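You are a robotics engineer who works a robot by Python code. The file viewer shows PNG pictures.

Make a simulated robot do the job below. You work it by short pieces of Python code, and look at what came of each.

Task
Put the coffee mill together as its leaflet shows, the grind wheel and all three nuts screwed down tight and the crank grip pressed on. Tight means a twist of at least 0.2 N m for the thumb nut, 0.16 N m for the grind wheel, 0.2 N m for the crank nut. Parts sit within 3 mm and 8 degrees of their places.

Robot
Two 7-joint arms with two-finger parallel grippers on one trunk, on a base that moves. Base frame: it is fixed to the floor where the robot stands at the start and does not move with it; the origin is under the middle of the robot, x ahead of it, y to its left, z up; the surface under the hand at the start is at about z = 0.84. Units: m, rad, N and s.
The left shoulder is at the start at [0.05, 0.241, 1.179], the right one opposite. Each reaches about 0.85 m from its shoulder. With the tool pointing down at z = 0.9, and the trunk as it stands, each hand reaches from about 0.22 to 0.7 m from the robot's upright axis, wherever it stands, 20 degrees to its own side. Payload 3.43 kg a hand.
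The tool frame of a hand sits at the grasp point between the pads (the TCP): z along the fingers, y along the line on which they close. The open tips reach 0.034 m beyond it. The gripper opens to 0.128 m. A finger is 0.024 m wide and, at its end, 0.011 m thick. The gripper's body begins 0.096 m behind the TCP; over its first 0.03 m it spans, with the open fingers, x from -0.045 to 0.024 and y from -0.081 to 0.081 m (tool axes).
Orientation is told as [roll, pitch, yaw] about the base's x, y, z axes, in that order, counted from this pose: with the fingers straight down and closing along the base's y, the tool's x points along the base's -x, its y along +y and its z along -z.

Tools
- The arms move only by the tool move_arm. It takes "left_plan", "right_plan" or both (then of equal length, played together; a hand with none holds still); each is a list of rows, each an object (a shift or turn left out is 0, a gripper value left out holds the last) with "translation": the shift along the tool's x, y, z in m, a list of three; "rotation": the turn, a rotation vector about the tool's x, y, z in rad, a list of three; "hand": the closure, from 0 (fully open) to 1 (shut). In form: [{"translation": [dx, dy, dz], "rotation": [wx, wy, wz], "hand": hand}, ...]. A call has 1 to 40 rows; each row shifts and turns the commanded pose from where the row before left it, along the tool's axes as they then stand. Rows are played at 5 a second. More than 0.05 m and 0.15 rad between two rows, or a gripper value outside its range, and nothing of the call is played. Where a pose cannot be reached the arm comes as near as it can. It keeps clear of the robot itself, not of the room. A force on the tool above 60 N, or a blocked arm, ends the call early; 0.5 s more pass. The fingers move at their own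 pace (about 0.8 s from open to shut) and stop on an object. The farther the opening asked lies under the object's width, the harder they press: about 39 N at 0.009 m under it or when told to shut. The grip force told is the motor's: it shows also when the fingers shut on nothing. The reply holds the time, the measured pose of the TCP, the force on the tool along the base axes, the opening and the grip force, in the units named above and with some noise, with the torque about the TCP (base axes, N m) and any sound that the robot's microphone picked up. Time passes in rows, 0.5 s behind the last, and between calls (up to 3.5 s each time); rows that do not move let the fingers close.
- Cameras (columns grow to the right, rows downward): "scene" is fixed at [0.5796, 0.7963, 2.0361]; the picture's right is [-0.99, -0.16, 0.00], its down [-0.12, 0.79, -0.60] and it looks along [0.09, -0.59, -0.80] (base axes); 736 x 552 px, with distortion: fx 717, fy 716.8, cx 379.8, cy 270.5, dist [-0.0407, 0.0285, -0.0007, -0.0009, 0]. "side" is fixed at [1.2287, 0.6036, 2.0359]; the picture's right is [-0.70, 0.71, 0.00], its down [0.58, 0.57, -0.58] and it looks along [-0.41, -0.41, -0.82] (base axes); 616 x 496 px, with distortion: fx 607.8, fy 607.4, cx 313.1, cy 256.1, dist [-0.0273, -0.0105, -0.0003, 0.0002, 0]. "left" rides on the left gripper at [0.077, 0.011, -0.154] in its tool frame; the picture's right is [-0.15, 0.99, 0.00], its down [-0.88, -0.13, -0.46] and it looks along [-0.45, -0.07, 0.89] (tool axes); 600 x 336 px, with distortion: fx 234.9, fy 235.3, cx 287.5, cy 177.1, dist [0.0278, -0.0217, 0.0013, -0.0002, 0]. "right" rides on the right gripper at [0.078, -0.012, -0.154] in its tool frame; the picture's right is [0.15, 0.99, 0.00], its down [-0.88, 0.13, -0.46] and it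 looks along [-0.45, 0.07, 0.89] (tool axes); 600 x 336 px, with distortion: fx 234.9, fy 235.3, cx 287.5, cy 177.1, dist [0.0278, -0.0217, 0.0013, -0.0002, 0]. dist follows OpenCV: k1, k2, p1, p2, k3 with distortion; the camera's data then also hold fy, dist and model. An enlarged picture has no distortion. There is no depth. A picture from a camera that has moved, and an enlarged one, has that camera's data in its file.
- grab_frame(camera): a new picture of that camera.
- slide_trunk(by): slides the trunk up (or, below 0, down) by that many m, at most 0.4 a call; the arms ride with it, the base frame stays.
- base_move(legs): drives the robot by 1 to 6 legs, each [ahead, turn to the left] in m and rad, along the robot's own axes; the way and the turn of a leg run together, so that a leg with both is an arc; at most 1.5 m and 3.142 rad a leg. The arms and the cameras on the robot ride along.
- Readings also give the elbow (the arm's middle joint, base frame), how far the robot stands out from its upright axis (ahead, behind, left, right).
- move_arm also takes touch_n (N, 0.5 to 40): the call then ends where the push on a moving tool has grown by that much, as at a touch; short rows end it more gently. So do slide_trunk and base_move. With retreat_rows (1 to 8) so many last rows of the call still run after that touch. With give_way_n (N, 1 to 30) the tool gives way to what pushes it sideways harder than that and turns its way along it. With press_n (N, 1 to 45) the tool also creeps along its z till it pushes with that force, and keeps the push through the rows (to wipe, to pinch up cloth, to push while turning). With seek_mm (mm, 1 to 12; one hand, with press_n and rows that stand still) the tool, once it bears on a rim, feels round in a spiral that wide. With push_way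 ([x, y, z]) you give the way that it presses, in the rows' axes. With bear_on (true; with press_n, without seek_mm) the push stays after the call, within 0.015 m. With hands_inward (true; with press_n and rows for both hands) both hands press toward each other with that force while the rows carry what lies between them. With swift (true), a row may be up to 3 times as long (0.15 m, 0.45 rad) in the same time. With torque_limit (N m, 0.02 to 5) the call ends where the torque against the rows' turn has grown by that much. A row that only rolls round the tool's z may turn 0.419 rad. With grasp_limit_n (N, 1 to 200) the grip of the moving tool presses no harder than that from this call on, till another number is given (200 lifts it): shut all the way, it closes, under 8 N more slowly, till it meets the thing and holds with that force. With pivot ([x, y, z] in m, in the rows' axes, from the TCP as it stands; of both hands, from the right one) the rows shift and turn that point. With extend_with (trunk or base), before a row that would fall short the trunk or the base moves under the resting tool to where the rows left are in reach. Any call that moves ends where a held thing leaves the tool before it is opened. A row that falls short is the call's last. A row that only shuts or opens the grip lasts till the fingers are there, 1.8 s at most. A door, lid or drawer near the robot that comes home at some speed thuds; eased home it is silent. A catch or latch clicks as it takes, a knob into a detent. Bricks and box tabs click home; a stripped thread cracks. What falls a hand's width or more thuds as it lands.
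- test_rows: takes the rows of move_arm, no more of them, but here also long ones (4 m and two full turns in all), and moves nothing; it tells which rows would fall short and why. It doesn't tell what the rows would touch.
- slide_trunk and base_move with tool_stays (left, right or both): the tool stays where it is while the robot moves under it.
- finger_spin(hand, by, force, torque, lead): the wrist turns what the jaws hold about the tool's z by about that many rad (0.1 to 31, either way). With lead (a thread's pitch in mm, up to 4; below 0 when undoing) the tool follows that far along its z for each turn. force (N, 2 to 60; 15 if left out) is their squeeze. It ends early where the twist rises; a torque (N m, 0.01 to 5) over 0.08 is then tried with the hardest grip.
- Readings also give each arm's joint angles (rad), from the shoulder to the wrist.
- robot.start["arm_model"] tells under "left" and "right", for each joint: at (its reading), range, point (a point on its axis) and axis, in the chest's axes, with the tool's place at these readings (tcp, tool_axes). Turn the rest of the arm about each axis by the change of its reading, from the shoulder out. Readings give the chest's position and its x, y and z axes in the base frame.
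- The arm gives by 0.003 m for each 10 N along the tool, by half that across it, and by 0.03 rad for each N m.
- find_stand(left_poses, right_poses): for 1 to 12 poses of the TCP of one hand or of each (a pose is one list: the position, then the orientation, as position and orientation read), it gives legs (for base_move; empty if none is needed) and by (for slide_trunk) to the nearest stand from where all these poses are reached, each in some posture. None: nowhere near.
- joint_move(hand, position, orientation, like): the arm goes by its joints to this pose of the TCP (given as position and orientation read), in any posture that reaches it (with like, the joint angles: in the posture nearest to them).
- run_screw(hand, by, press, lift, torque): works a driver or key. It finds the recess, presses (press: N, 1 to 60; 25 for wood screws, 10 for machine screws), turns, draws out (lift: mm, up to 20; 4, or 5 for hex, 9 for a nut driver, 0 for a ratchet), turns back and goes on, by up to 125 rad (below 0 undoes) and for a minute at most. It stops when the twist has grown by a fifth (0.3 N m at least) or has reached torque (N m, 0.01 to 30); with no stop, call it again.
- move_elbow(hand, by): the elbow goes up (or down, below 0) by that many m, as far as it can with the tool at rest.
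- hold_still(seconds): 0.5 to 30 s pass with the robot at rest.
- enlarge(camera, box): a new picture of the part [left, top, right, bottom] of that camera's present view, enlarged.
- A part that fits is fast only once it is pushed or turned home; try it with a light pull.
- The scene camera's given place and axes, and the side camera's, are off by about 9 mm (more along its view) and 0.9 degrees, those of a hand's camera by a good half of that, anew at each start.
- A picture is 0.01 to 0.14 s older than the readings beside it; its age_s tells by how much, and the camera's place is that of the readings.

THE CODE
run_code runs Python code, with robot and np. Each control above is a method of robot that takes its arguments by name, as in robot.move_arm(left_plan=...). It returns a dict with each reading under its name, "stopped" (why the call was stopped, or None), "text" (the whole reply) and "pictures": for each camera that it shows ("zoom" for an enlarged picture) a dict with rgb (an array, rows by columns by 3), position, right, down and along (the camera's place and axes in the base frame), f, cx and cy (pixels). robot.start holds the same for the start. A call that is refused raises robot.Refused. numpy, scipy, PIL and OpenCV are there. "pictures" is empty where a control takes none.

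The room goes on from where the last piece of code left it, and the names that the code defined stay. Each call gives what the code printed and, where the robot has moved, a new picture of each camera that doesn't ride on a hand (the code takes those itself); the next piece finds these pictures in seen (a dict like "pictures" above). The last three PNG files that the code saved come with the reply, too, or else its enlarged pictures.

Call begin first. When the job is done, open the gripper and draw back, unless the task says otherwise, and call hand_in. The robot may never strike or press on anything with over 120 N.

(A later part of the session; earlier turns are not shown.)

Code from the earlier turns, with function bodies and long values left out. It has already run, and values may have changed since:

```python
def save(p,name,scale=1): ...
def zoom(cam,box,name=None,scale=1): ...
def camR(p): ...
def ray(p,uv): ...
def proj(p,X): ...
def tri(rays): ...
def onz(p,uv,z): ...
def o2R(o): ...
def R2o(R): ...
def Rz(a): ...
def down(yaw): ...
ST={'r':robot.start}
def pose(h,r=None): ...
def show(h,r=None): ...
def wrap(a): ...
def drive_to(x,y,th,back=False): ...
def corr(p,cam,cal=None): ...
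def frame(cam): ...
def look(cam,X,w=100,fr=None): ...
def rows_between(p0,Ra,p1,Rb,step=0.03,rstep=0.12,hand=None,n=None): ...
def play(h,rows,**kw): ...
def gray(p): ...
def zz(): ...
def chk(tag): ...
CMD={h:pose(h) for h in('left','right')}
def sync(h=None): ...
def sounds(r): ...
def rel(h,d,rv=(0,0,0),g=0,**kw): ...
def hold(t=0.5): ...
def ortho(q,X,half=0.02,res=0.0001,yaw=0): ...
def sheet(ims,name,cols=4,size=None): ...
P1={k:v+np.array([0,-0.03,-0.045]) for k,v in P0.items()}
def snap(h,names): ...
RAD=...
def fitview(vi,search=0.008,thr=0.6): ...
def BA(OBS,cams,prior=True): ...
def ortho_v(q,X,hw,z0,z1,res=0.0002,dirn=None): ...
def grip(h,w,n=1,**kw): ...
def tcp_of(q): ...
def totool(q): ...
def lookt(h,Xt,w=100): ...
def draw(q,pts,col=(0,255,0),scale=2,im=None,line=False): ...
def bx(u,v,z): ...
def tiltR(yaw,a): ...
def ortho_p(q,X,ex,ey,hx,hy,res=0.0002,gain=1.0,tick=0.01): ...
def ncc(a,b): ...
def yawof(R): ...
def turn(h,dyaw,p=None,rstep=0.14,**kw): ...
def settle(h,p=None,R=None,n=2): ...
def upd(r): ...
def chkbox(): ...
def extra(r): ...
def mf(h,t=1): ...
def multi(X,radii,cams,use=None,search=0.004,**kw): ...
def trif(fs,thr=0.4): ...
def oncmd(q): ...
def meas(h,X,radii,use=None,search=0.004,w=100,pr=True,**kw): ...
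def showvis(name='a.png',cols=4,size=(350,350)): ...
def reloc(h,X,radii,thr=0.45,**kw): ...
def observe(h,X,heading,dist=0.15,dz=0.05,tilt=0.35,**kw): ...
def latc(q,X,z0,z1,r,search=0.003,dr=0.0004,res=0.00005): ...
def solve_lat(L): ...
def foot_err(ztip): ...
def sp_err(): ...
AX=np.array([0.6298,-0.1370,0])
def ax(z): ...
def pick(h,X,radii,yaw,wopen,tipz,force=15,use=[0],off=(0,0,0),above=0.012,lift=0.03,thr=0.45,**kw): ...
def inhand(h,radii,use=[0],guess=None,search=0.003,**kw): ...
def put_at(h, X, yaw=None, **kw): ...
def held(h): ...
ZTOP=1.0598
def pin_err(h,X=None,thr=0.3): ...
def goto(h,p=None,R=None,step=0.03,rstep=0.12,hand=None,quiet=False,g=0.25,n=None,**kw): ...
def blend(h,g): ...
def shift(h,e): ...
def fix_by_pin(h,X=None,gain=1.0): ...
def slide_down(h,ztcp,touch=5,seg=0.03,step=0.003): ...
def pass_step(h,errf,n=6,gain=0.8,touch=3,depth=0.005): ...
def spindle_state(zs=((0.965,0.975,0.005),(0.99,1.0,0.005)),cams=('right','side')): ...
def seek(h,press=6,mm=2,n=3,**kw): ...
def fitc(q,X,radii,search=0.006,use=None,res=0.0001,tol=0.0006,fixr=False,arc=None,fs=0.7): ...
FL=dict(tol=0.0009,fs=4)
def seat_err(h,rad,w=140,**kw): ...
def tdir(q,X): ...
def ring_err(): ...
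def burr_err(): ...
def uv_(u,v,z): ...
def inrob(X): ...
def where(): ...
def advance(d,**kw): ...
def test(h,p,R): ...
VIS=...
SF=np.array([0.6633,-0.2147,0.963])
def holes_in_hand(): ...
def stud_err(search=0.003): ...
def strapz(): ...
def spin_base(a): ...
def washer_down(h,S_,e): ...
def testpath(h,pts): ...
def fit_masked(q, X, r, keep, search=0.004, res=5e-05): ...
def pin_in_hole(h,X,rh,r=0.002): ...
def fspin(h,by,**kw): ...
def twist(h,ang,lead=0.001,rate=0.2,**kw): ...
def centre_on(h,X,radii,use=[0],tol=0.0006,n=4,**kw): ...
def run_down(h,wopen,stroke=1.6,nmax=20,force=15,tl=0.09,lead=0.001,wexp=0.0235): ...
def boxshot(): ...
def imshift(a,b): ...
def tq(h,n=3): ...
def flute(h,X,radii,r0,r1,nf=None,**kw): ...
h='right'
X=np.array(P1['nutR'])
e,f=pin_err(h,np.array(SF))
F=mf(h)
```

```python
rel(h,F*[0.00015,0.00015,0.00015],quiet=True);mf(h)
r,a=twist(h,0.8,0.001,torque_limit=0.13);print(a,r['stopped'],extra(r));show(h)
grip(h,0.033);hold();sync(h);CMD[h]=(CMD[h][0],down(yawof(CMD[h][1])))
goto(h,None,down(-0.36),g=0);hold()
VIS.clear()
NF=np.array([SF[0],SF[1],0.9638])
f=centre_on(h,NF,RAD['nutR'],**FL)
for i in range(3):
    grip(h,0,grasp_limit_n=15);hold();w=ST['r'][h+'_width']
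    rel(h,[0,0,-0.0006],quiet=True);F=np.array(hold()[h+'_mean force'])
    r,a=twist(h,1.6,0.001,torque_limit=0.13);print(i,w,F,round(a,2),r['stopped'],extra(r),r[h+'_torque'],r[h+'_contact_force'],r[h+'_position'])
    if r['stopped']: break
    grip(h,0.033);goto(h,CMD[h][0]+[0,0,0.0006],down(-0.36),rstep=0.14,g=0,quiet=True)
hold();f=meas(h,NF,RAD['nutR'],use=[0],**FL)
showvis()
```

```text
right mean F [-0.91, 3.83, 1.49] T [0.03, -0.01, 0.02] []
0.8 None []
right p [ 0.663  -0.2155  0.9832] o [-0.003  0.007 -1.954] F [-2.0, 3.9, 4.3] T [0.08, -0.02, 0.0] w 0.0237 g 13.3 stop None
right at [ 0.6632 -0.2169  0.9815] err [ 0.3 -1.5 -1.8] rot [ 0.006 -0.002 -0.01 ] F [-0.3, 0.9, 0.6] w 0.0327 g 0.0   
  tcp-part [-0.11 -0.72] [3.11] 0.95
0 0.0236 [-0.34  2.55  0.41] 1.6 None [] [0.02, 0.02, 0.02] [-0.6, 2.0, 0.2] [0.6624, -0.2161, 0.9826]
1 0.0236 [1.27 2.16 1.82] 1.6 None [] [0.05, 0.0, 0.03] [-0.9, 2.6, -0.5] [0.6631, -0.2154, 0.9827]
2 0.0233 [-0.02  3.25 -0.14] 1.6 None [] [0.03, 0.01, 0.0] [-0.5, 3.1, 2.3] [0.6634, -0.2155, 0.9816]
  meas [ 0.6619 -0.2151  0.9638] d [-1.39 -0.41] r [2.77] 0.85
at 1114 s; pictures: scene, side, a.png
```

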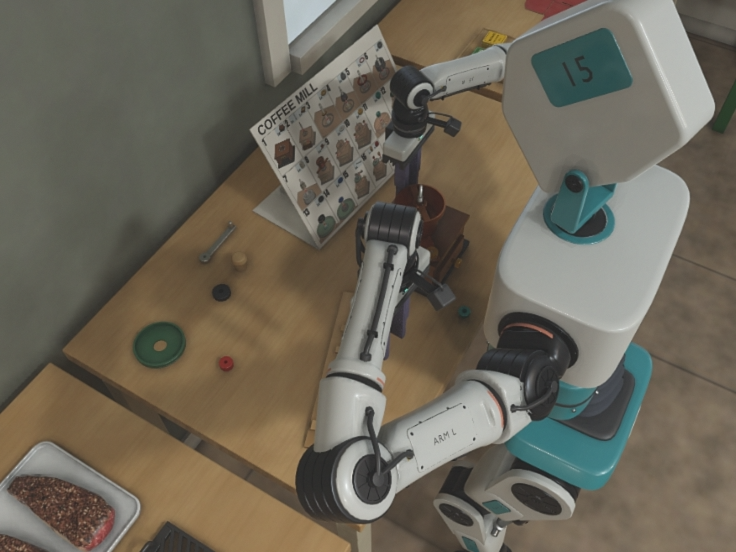

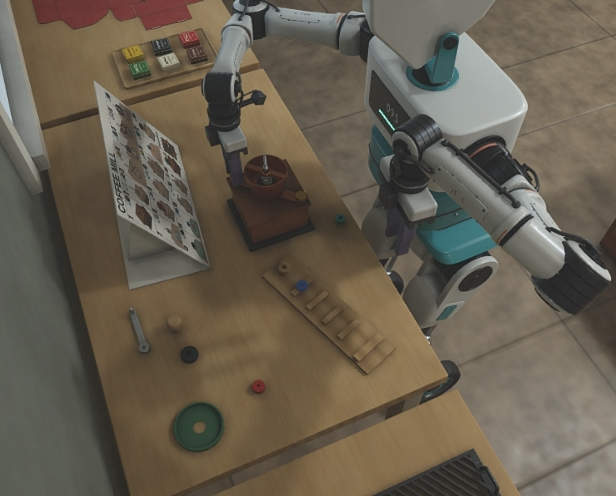

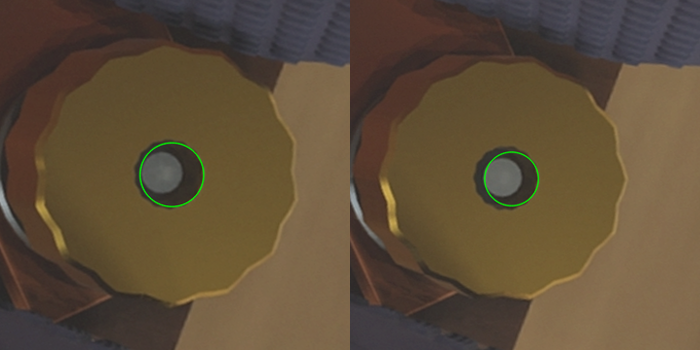

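```python
def run_down2(h,wopen,z,y0,stroke=1.6,nmax=20,force=15,tl=0.13,lead=0.001,wexp=0.0235,dz=0.0):
    tot=0
    for i in range(nmax):
        grip(h,0,grasp_limit_n=force);r0=hold(0.5);F=np.array(r0[h+'_mean force'])
        if abs(r0[h+'_width']-wexp)>0.003: print('unexpected width',r0[h+'_width']);return tot,None
        r,a=twist(h,stroke,lead,torque_limit=tl);tot+=a
        print(i,'w',r0[h+'_width'],'F',F,'turned',round(a,2),'z',r[h+'_position'][2],'T',r[h+'_torque'],'F',r[h+'_contact_force'],(r['stopped'] or '')[:70],extra(r) or '')
        if r['stopped']: return tot,True
        r1=grip(h,wopen);z+=dz
        lat=(F+np.array(r[h+'_contact_force']))/2*[1,1,0]
        p=CMD[h][0]+(lat*0.0001 if np.linalg.norm(lat)>1.5 else 0)
        zm=(r[h+'_position'][2]+r1[h+'_position'][2])/2
        CMD[h]=(np.array([*CMD[h][0][:2],0.5*CMD[h][0][2]+0.5*zm]),CMD[h][1]);p[2]=z
        r=goto(h,p,down(y0),rstep=0.14,g=0,quiet=True)
        if r['stopped']: return tot,None
    return tot,False
rel(h,[0,0.0004,0.002],quiet=True);hold()
print(run_down2(h,0.033,0.9842,-0.36,nmax=16))
q=look(h,NF,100);save(q,'l.png')
```

```text
0 w 0.0234 F [-0.2   0.6   0.19] turned 1.6 z 0.9864 T [0.03, -0.02, 0.02] F [-1.9, 2.4, 0.3]  
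1 w 0.0236 F [-0.07  2.34 -0.25] turned 1.6 z 0.9851 T [0.11, -0.02, 0.01] F [-0.9, 3.2, 0.6]  
2 w 0.0234 F [ 0.01  0.19 -0.22] turned 1.6 z 0.9834 T [0.01, 0.04, 0.02] F [-0.1, 0.3, -0.4]  
3 w 0.0235 F [1.44 2.26 0.07] turned 1.6 z 0.9853 T [0.16, -0.01, 0.02] F [0.7, 1.6, 0.7]  
4 w 0.0236 F [-0.39  0.1   0.43] turned 1.6 z 0.9834 T [-0.06, 0.03, 0.06] F [-2.5, -0.2, 0.5]  
5 w 0.0235 F [0.3  2.28 0.26] turned 1.6 z 0.9835 T [-0.02, 0.02, 0.05] F [-2.0, -1.7, -0.1]  
6 w 0.0235 F [ 0.34  0.15 -0.16] turned 1.6 z 0.9844 T [0.02, 0.05, 0.02] F [-3.2, 1.1, -0.6]  
7 w 0.0236 F [-0.05  0.44 -0.34] turned 1.6 z 0.9848 T [0.01, 0.03, 0.08] F [0.4, -0.1, 3.9]  
8 w 0.0237 F [-0.04 -0.32  0.23] turned 0.21 z 0.9846 T [-0.01, -0.04, -0.06] F [0.9, -0.2, 0.0] stopped in row 3 (right hand): the torque grew by the amount asked; th 
(13.004999999999999, True)
at 1177 s; pictures: scene, side, l.png
```

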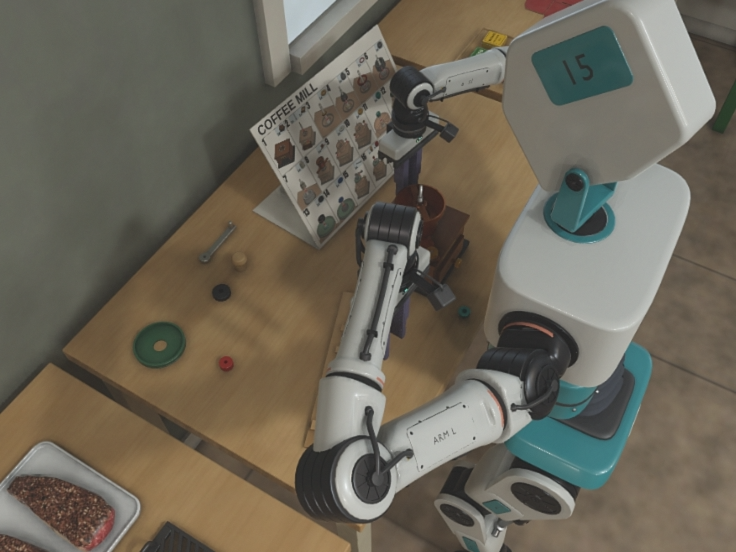

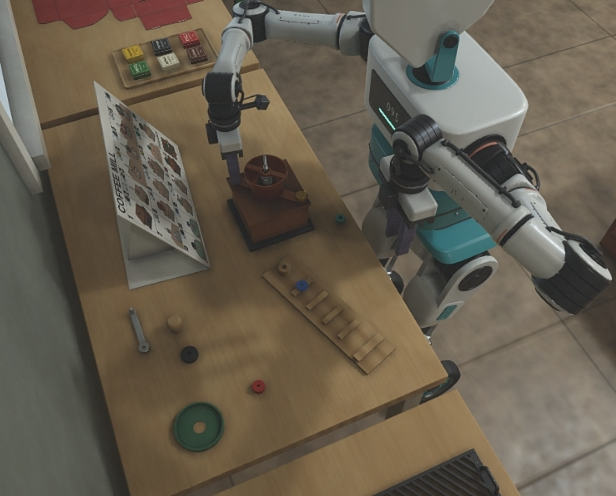

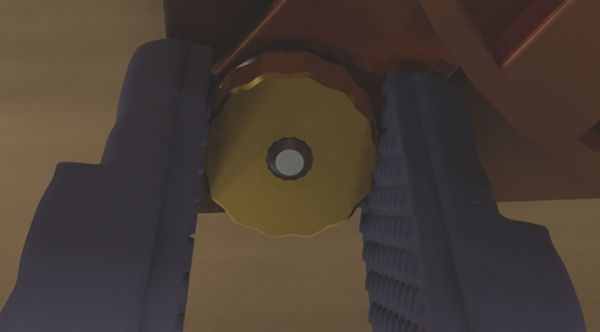

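```python
VIS.clear()
NT2=np.array([SF[0],SF[1],0.961]);b0=boxshot()
def tight_stroke(h,y0,ang,rate,tl,X,radii,r0,r1,nf,wopen,lead=0.0):
    grip(h,0,grasp_limit_n=200);hold();w0=ST['r'][h+'_width']
    r,a=twist(h,ang,lead,rate=rate,torque_limit=tl);print('turned',round(a,3),'w',w0,r[h+'_width'],(r['stopped'] or '')[:70],extra(r),'T',r[h+'_torque'],'F',r[h+'_contact_force'])
    grip(h,wopen);hold();goto(h,None,down(y0),g=0,quiet=True);hold()
    return flute(h,X,radii,r0,r1,nf=nf),r
grip(h,0.033);goto(h,None,down(-0.75),g=0);hold()
flute(h,NT2,RAD['nutR'],0.011,0.0135,nf=14)
for k in range(3):
    ph,r=tight_stroke(h,-0.75,0.4,0.05,0.36,NT2,RAD['nutR'],0.011,0.0135,14,0.033)
    if r['stopped']: break
b1=boxshot()
VIS.extend([np.asarray(i).astype(np.uint8) for i in [b1[0]['rgb'],np.clip(imshift(b0[0],b1[0])*8,0,255)[...,None].repeat(3,2)]])
showvis()
```

```text
right at [ 0.6643 -0.2151  0.983 ] err [ 1.6 -0.8 -1.2] rot [-0.002  0.003  0.005] F [0.1, 0.8, -0.5] w 0.0337 g 0.1   
  flutes 14 phase -0.168 amp 0.27 r 12.25 X [ 0.6609 -0.2142  0.961 ]
turned 0.4 w 0.0246 0.0246  [] T [0.0, 0.02, 0.19] F [-0.5, -0.7, 0.2]
  flutes 14 phase -0.116 amp 0.29 r 12.2 X [ 0.6615 -0.2146  0.961 ]
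turned 0.4 w 0.0242 0.0229  [] T [-0.01, -0.01, 0.19] F [0.4, -0.6, -0.2]
  flutes 14 phase 0.138 amp 0.24 r 12.25 X [ 0.6615 -0.2145  0.961 ]
turned 0.4 w 0.0244 0.0236  [] T [-0.01, 0.01, -0.14] F [-0.1, 0.3, -0.3]
  flutes 14 phase 0.067 amp 0.27 r 12.3 X [ 0.6618 -0.2143  0.961 ]
at 1198 s; pictures: scene, side, a.png
```

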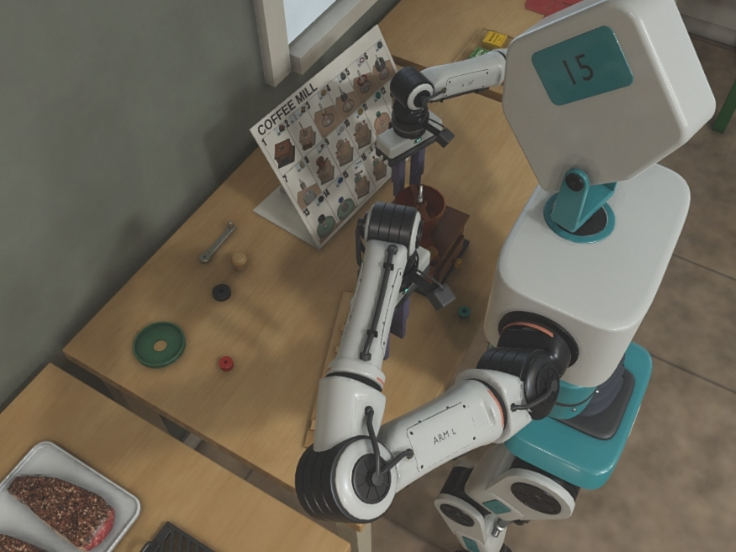

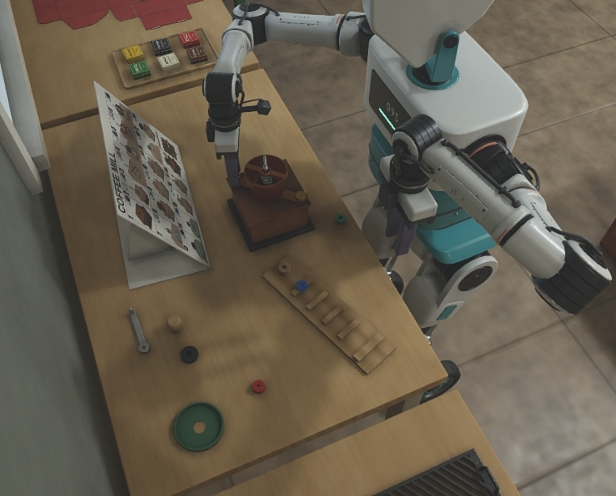

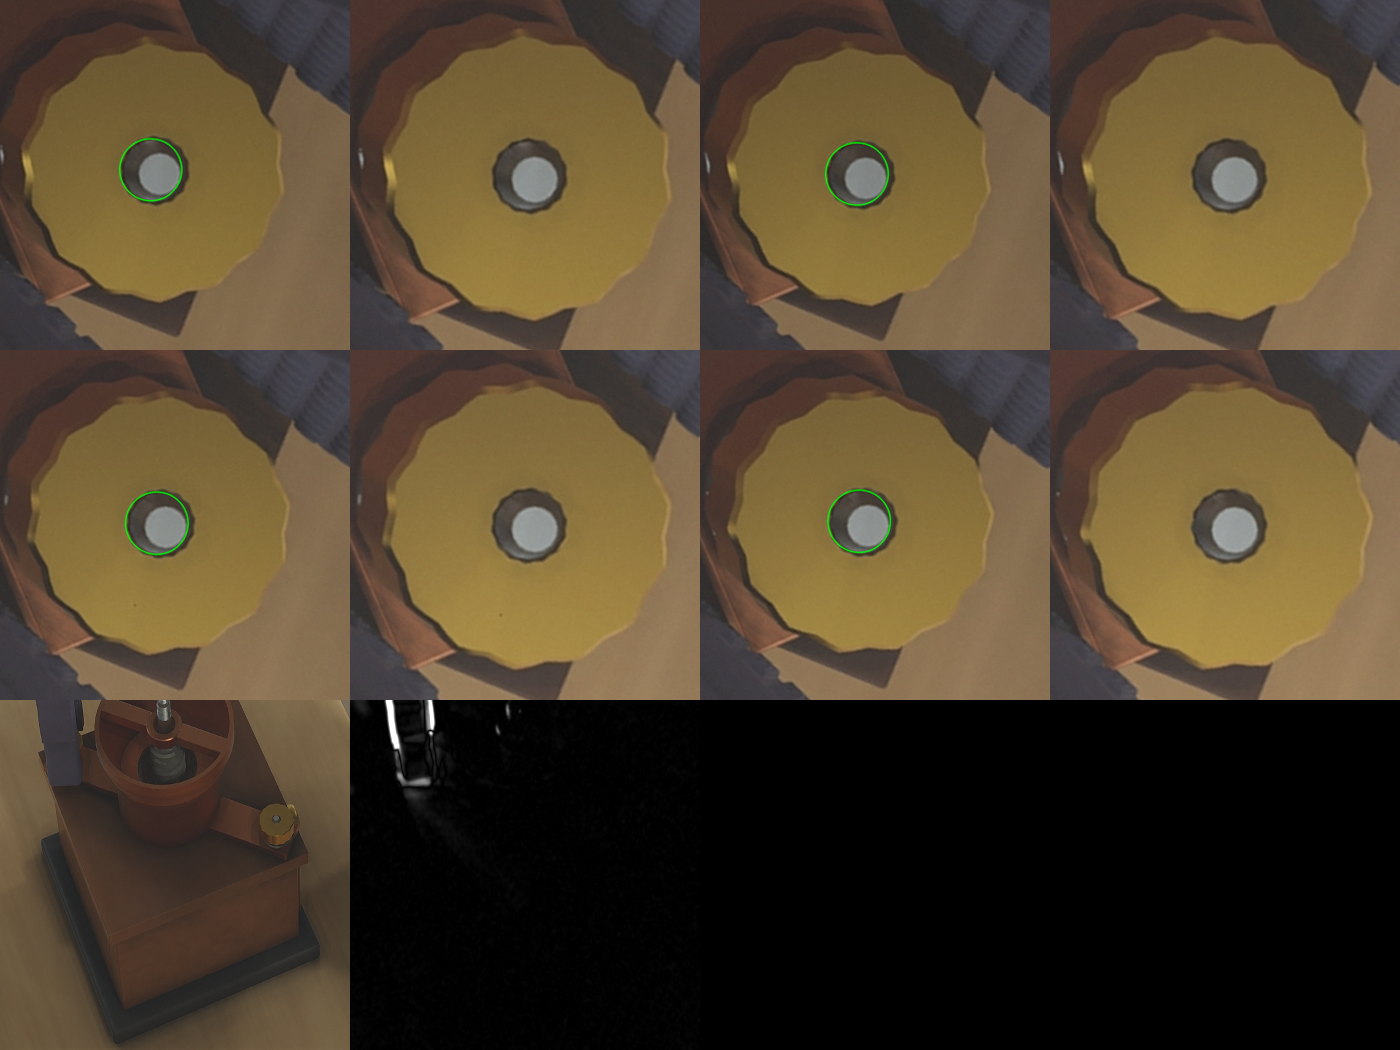

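```python
VIS.clear()
ph,r=tight_stroke(h,-0.75,0.6,0.1,0.42,NT2,RAD['nutR'],0.011,0.0135,14,0.033)
ph,r=tight_stroke(h,-0.75,0.36,0.06,0.25,NT2,RAD['nutR'],0.011,0.0135,14,0.033)
showvis()
```

```text
turned 0.6 w 0.0246 0.0246  [] T [-0.01, 0.02, 0.24] F [-0.6, 0.6, 2.0]
  flutes 14 phase -0.086 amp 0.29 r 12.2 X [ 0.6607 -0.2143  0.961 ]
turned 0.294 w 0.0246 0.0232 stopped in row 6 (right hand): the torque grew by the amount asked; th [] T [-0.01, -0.04, -0.11] F [0.5, 0.5, 0.2]
  flutes 14 phase -0.086 amp 0.29 r 12.17 X [ 0.6616 -0.2142  0.961 ]
at 1211 s; pictures: scene, side, a.png
```

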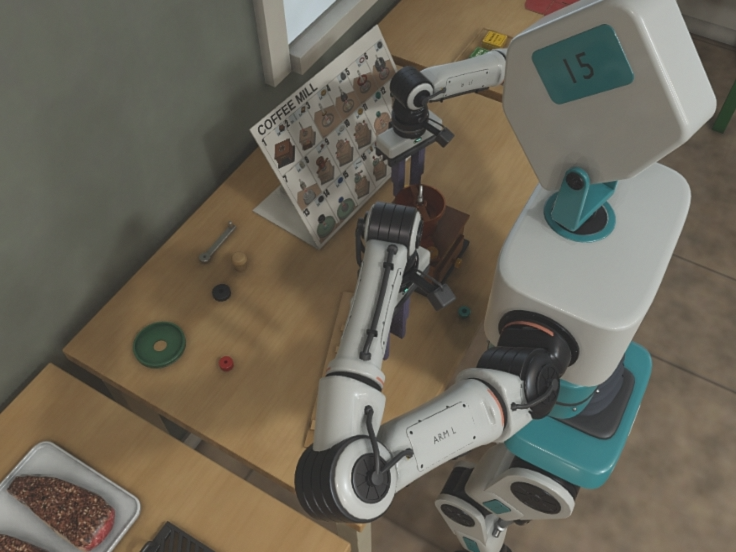

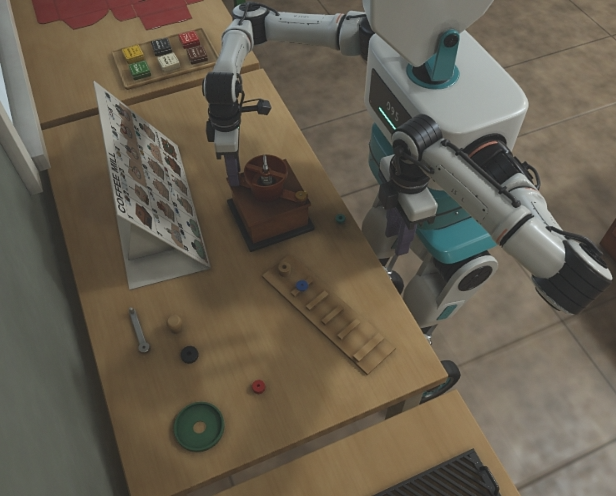

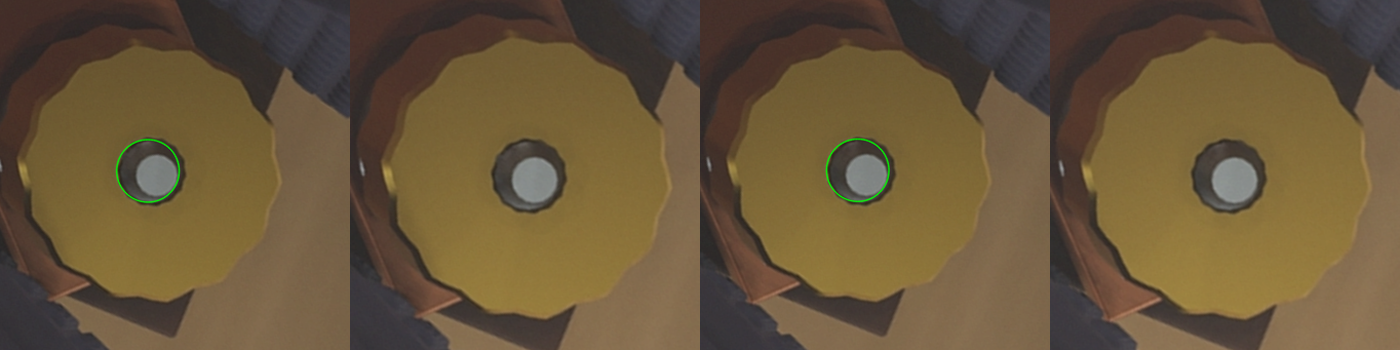

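```python
rel(h,[0,0,0.04],step=0.01,quiet=True);goto(h,[SF[0]-0.02,SF[1]-0.02,1.12],down(-0.75))
advance(-0.08);show('right');show('left')
XT=np.array(P1['teal']);VIS.clear()
for c in ['scene','side']:
    q=look(c,XT,40)
    VIS.append(ortho_v(q,XT,0.018,0.83,0.866,0.00008))
fs=multi(XT,RAD['teal'],['scene','side'],search=0.006);VIS.extend([f['vis'] for f in fs]);trif(fs)
showvis(size=(450,450))
```

```text
right at [ 0.6451 -0.2353  1.1191] err [ 1.8 -0.6 -0.9] rot [-0.002  0.003  0.   ] F [-0.3, 0.6, 0.9] w 0.0329 g 0.2   
None []
base u,v,head 0.176 0.23 -0.004
right p [ 0.5708 -0.2054  1.1196] o [-0.003  0.001 -0.75 ] F [-0.7, 0.3, -0.2] T [0.01, 0.02, -0.01] w 0.0329 g 0.0 stop None
left p [0.5653 0.2737 1.1398] o [-0.001 -0.001 -0.444] F [-0.4, 0.0, 0.5] T [-0.03, -0.02, -0.02] w 0.0338 g 0.1 stop None
  scene [0.5183 0.0047 0.8576] [ 5.18 11.16] 0.23
  side [ 0.518  -0.001   0.8576] [ 5.3  11.42] 0.73
  tri [1.2535 0.6297 2.0825] [0.]
at 1216 s; pictures: scene, side, a.png
```

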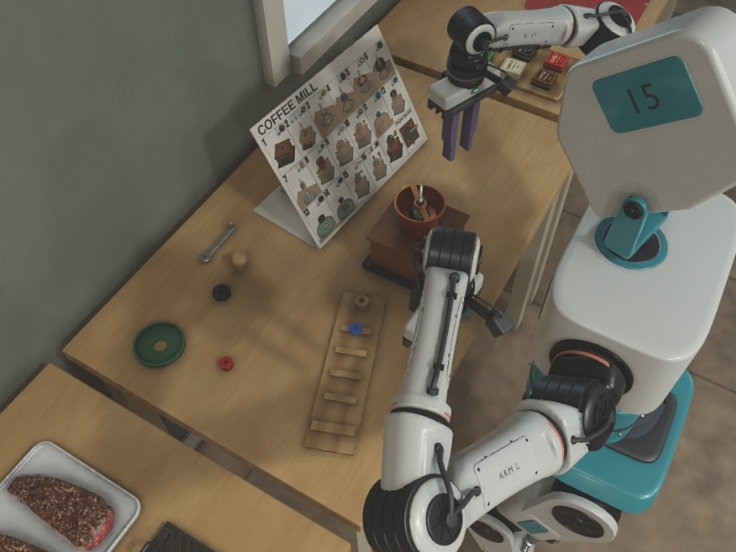

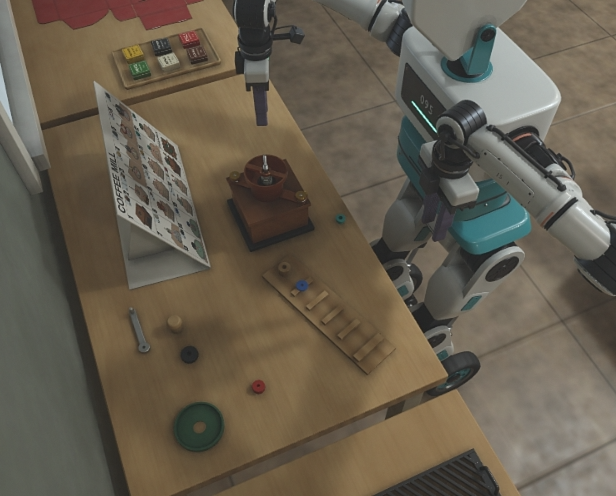

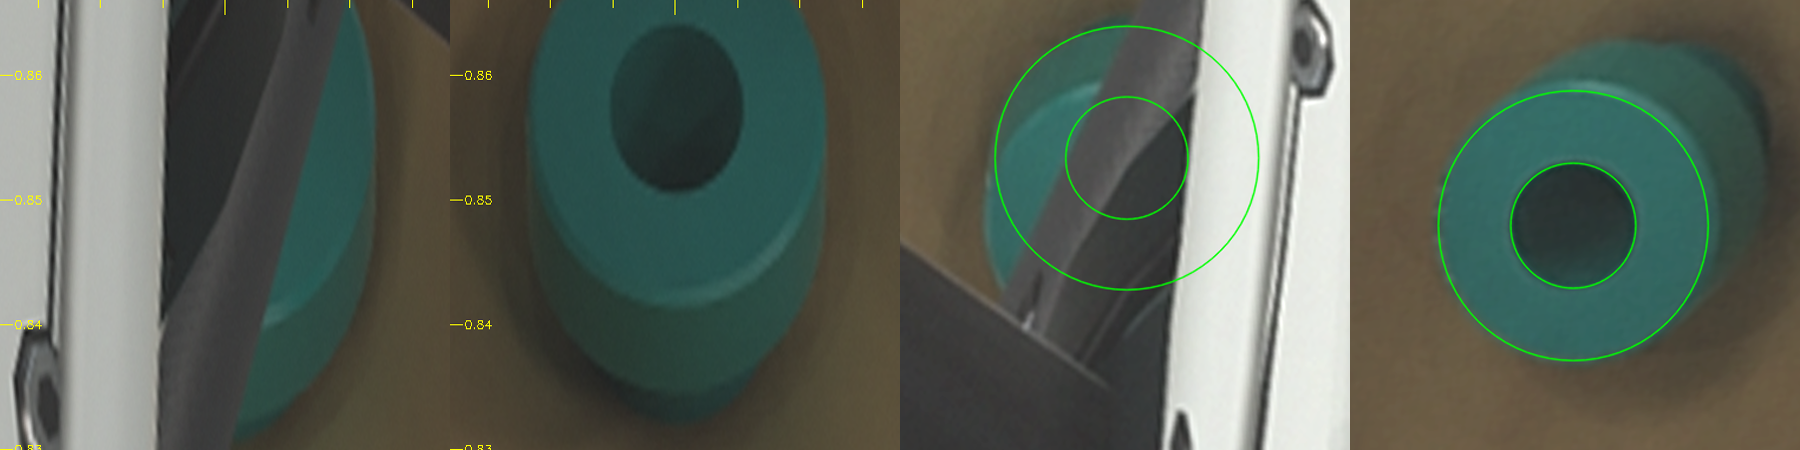

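```python
h='right';yT=-0.45
ok=testpath(h,[([XT[0]-0.01,XT[1]-0.08,1.12],down(yT)),([XT[0],XT[1],1.08],down(yT)),([XT[0],XT[1],0.882],down(yT))])
print(ST['r']['right_joint angles'])
if ok:
    goto(h,[XT[0]-0.01,XT[1]-0.08,1.12],down(yT),quiet=True);goto(h,[XT[0],XT[1],1.08],quiet=True);goto(h,[XT[0],XT[1],0.97]);print(ST['r']['right_joint angles'],ST['r']['right_elbow'])
    VIS.clear();meas(h,XT,[0.0053,0.0114],use=[0]);showvis()
    save(frame(h),'l.png',2)
```

```text
9 every row is in reach
[1.96, 0.81, -1.522, 1.77, -1.234, 1.84, -1.749]
right at [ 0.5161 -0.0015  0.9706] err [-2.1 -0.6  0.6] rot [-0.004  0.001 -0.001] F [-0.2, -0.2, 0.2] w 0.0329 g 0.0   
[1.78, 0.396, -1.677, 2.162, -1.424, 1.449, -1.311] [0.439, -0.2875, 1.2427]
  meas [ 0.5184 -0.0011  0.8576] d [ 0.23 -0.14] r [5.33] 1.0
at 1222 s; pictures: scene, side, a.png, l.png
```

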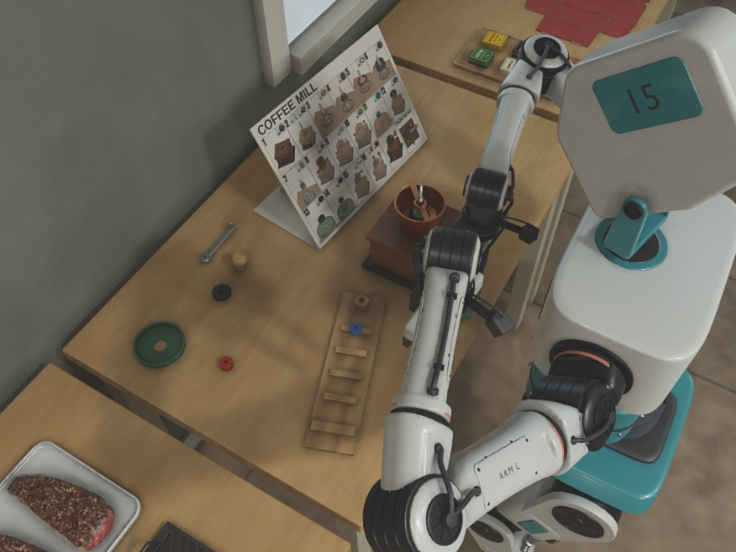

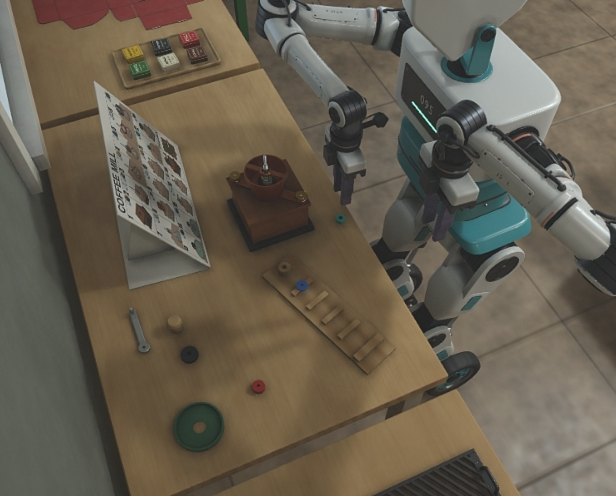

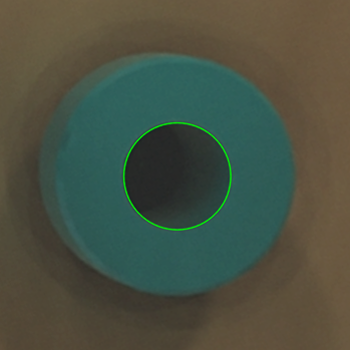

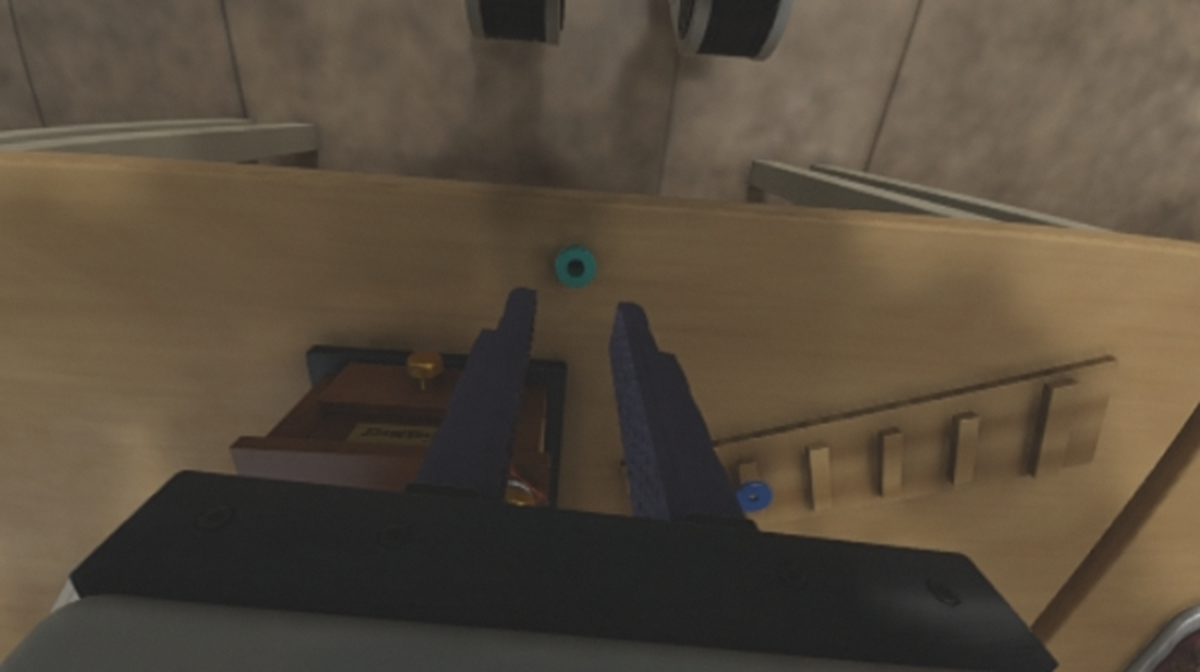

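```python
VIS.clear()
pick(h,XT,[0.0053,0.0114],yT,0.036,0.8505,force=15)
goto(h,[XT[0],XT[1],1.14]);inhand(h,[0.0053,0.0114])
testpath(h,[([AX[0],AX[1],1.14],down(-0.6)),([AX[0],AX[1],1.04],down(-0.6))])
showvis()
```

```text
right at [ 0.5192 -0.0016  0.9008] err [ 1.  -0.7 -0.8] rot [ 0.004 -0.008 -0.002] F [-0.3, 0.9, 0.2] w 0.0363 g 0.1   
  meas [ 0.5167 -0.0014  0.8576] d [-1.48 -0.48] r [5.35] 0.99
right at [ 0.5183 -0.0001  0.8838] err [0.1 0.8 1.3] rot [ 0.003 -0.004 -0.002] F [0.5, -0.1, 0.2] w 0.0363 g 0.1   
  meas [ 0.5179 -0.0012  0.8576] d [-0.23 -0.22] r [5.32] 1.0
gripped 0.0215 14.4 [0.14, -0.23, 0.08]
right at [ 0.5165 -0.0016  0.9117] err [-1.7 -0.7 -0.8] rot [ 0.003 -0.004 -0.   ] F [-0.3, 0.0, -0.4] w 0.0215 g 14.5   
  in hand [ 0.21 -0.52 24.88] r [5.39] 0.96
right at [ 0.5171 -0.0011  1.1397] err [-1.1 -0.2 -0.3] rot [ 0.001  0.004 -0.001] F [0.4, -0.1, -0.2] w 0.0215 g 15.0   
  in hand [ 0.17 -0.54 24.88] r [5.36] 0.99
6 every row is in reach
at 1234 s; pictures: scene, side, a.png
```

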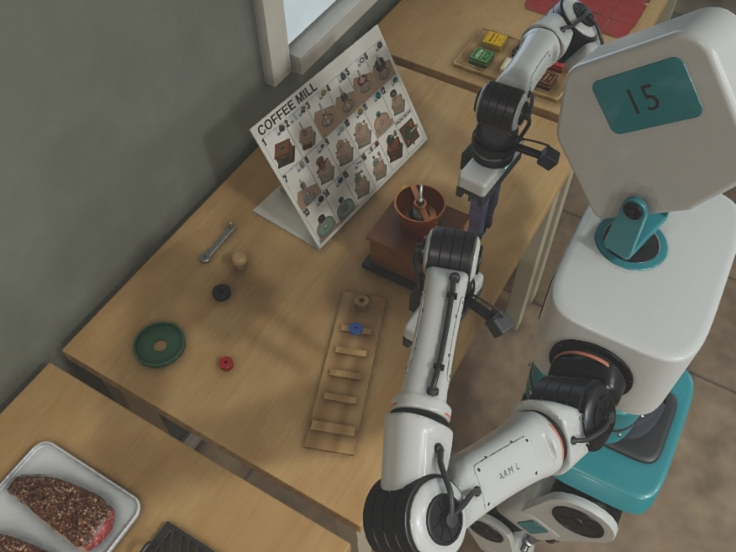

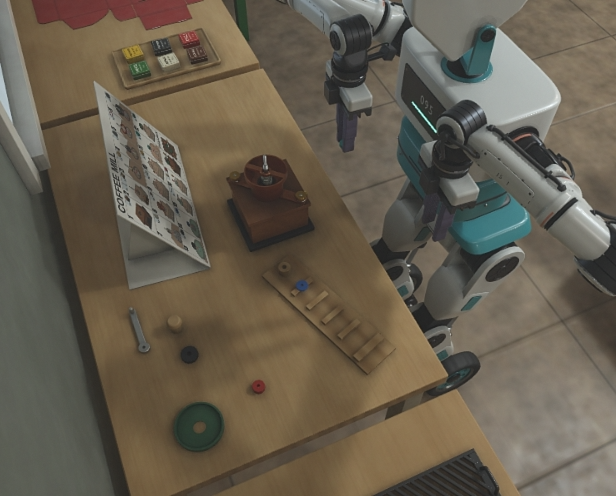

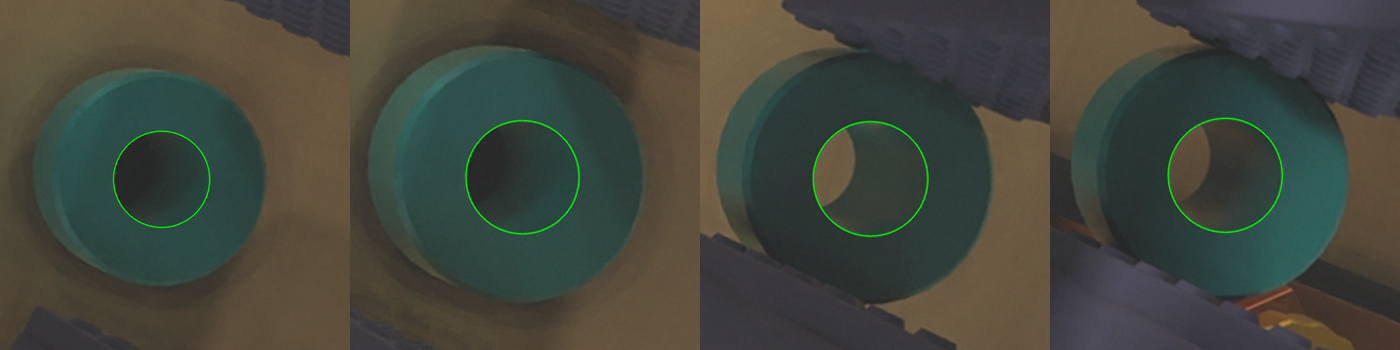

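```python
put_at(h,ax(1.117),-0.6);hold();put_at(h,ax(1.115),g=0.35);hold()
VIS.clear();inhand(h,[0.0053,0.0114])
e,f=pin_err(h)
fh=meas(h,ax(1.0095),[0.0081,0.0125],search=0.003)
fs=multi(ax(ZTOP),[0.002],['scene','side'],search=0.0025,tol=0.0003,fixr=True);VIS.extend([g['vis'] for g in fs])
fs2=multi(ax(1.0095),[0.0081,0.0125],['scene','side'],search=0.0025);VIS.extend([g['vis'] for g in fs2])
showvis()
```

```text
right at [ 0.6284 -0.1372  1.1429] err [-1.8 -0.5  1. ] rot [0.003 0.004 0.003] F [0.0, -0.7, 0.5] w 0.0215 g 15.0   
right at [ 0.63   -0.1371  1.1384] err [-0.3 -0.4 -1.5] rot [0.002 0.003 0.002] F [0.2, 0.4, 0.4] w 0.0215 g 14.6   
  in hand [ 0.12 -0.52 24.88] r [5.32] 1.0
  pin [ 0.48 -0.26] part-pin [-0.55  0.1 ] 0.5
  meas [ 0.6303 -0.1383  1.0095] d [ 0.53 -1.32] r [ 8.17 12.39] 0.64
  scene [ 0.6298 -0.1375  1.0598] [2.] 0.96
  side [ 0.6297 -0.1371  1.0598] [2.01] 0.61
  scene [ 0.6296 -0.1387  1.0095] [ 8.09 12.45] 0.64
  side [ 0.6294 -0.1384  1.0095] [ 8.11 12.3 ] 0.58
at 1238 s; pictures: scene, side, a.png
```

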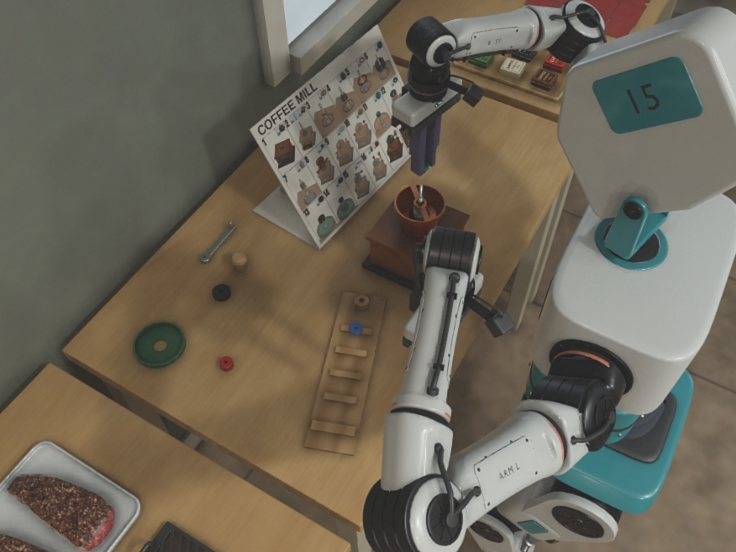

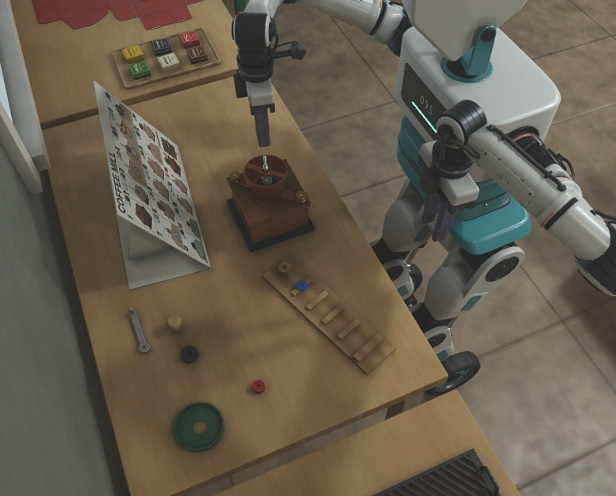

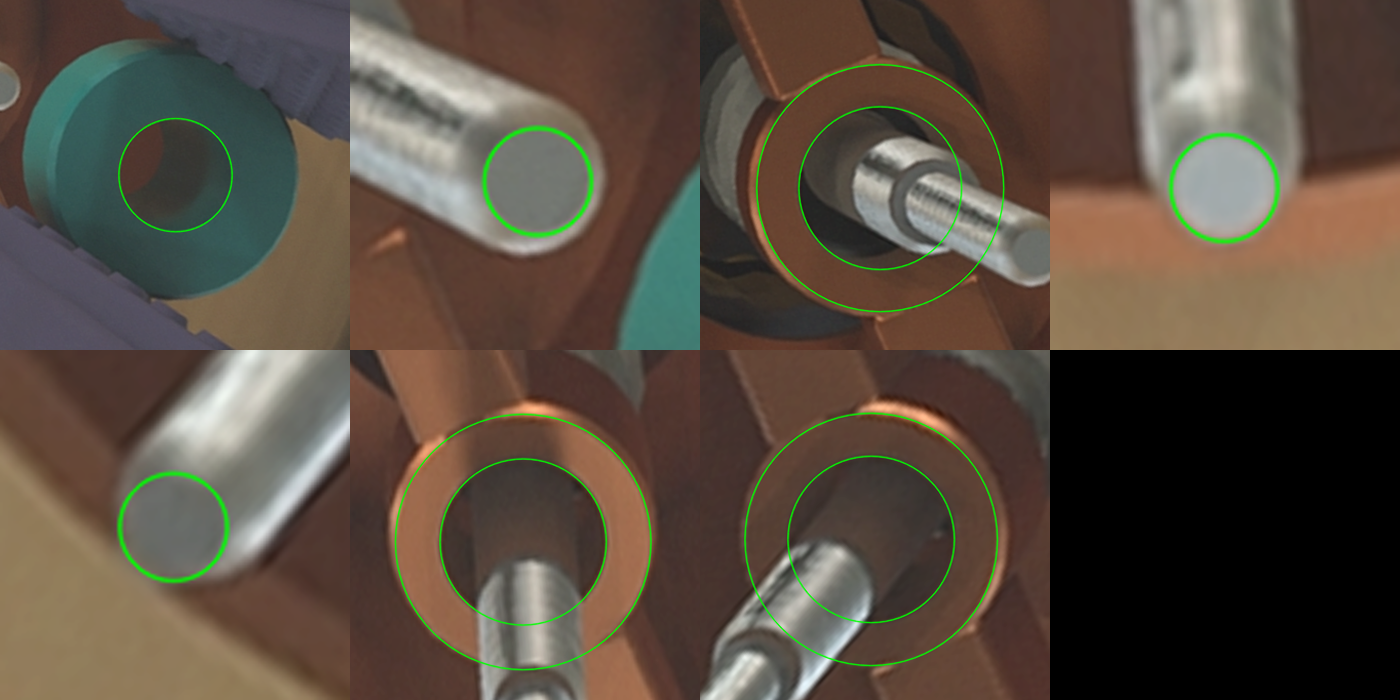

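```python
shift(h,ax(ZTOP)-f['X'])
put_at(h,ax(1.08),g=0,step=0.01);hold()
r=put_at(h,ax(1.052),g=0,step=0.003,touch_n=3);hold()
VIS.clear()
if not r['stopped']:
    e,f=pin_err(h)
    if f['good']>0.4: shift(h,ax(ZTOP)-f['X'])
    r=put_at(h,ax(1.0265),g=0,step=0.002,touch_n=3);hold()
print('top',held(h),'bottom',held(h)[2]-0.0156);mf(h)
inhand(h,[0.0053,0.0114]);showvis()
```

```text
right at [ 0.6299 -0.1374  1.1045] err [-0.3 -0.7 -0.4] rot [0.001 0.002 0.001] F [-0.4, 0.5, 0.5] w 0.0215 g 15.3   
right at [ 0.6315 -0.1364  1.0781] err [1.3 0.3 1.2] rot [0.001 0.002 0.001] F [0.4, -0.3, -0.5] w 0.0215 g 15.3   
  pin [-1.68 -0.51] part-pin [1.68 0.51] 0.73
right at [ 0.6304 -0.1368  1.0581] err [ 0.2 -0.1  6.7] rot [0.001 0.002 0.001] F [0.1, -0.1, -0.4] w 0.0215 g 15.3 STOP stopped in row 11 (right hand): the force on the tool changed by as much as 
top [ 0.6302 -0.1369  1.0332] bottom 1.0175997363697131
right mean F [0.08, -0.11, 0.05] T [0.03, -0.01, -0.03] []
  in hand [ 0.18 -0.52 24.88] r [5.31] 0.81
at 1247 s; pictures: scene, side, a.png
```

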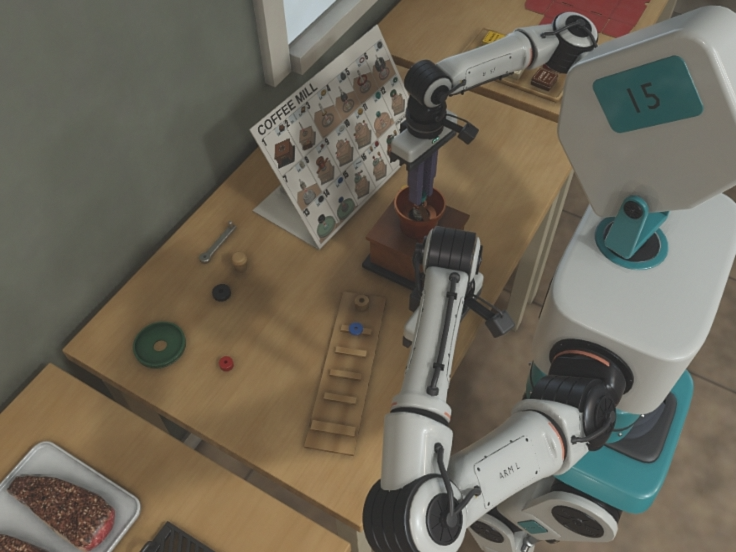

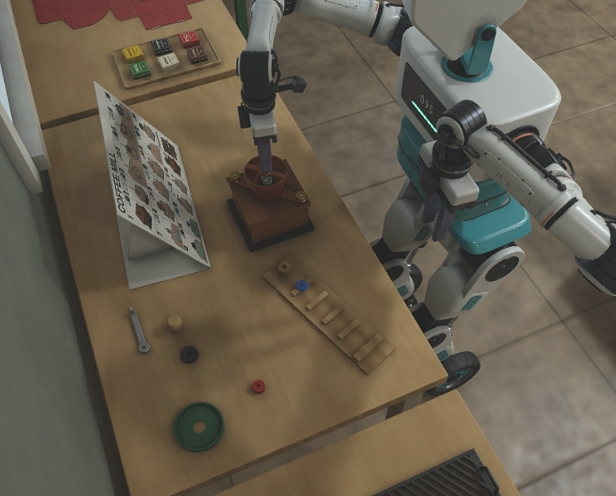

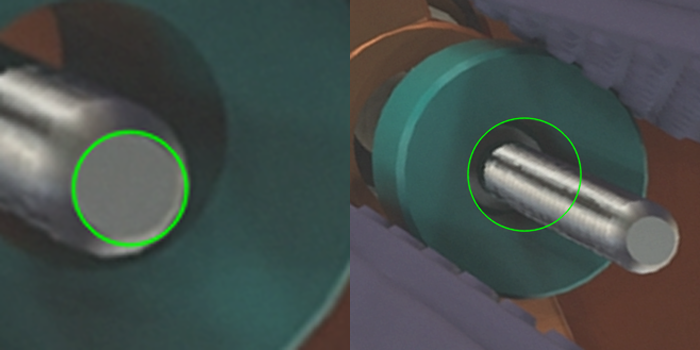

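```python
r=seek(h,5,1.5);F=mf(h);print('top',held(h),'bottom',held(h)[2]-0.0156)
VIS.clear();inhand(h,[0.0053,0.0114]);e,f=pin_err(h)
for c in ['scene','side']:
    q=look(c,ax(1.015),40);VIS.append(np.asarray(q['rgb']).astype(np.uint8))
showvis(size=(420,420))
```

```text
seek [ -1.5  -0.9 -15.3] stopped in row 3 (right hand): it sank and bears again, or is held from two sides; the commanded pose is now the measured one ['the right tool went since the first touch: [-0.0011, -0.0014, -0.008]'] F [0.0, 0.3, 0.4]
right mean F [-0.17, 0.11, 0.36] T [0.01, 0.02, -0.01] []
top [ 0.6287 -0.1377  1.0179] bottom 1.0023239427360493
  in hand [-0.35 -0.16 24.88] r [5.16] 0.53
  pin [-0.73 -0.83] part-pin [0.28 0.14] 0.74
at 1253 s; pictures: scene, side, a.png
```

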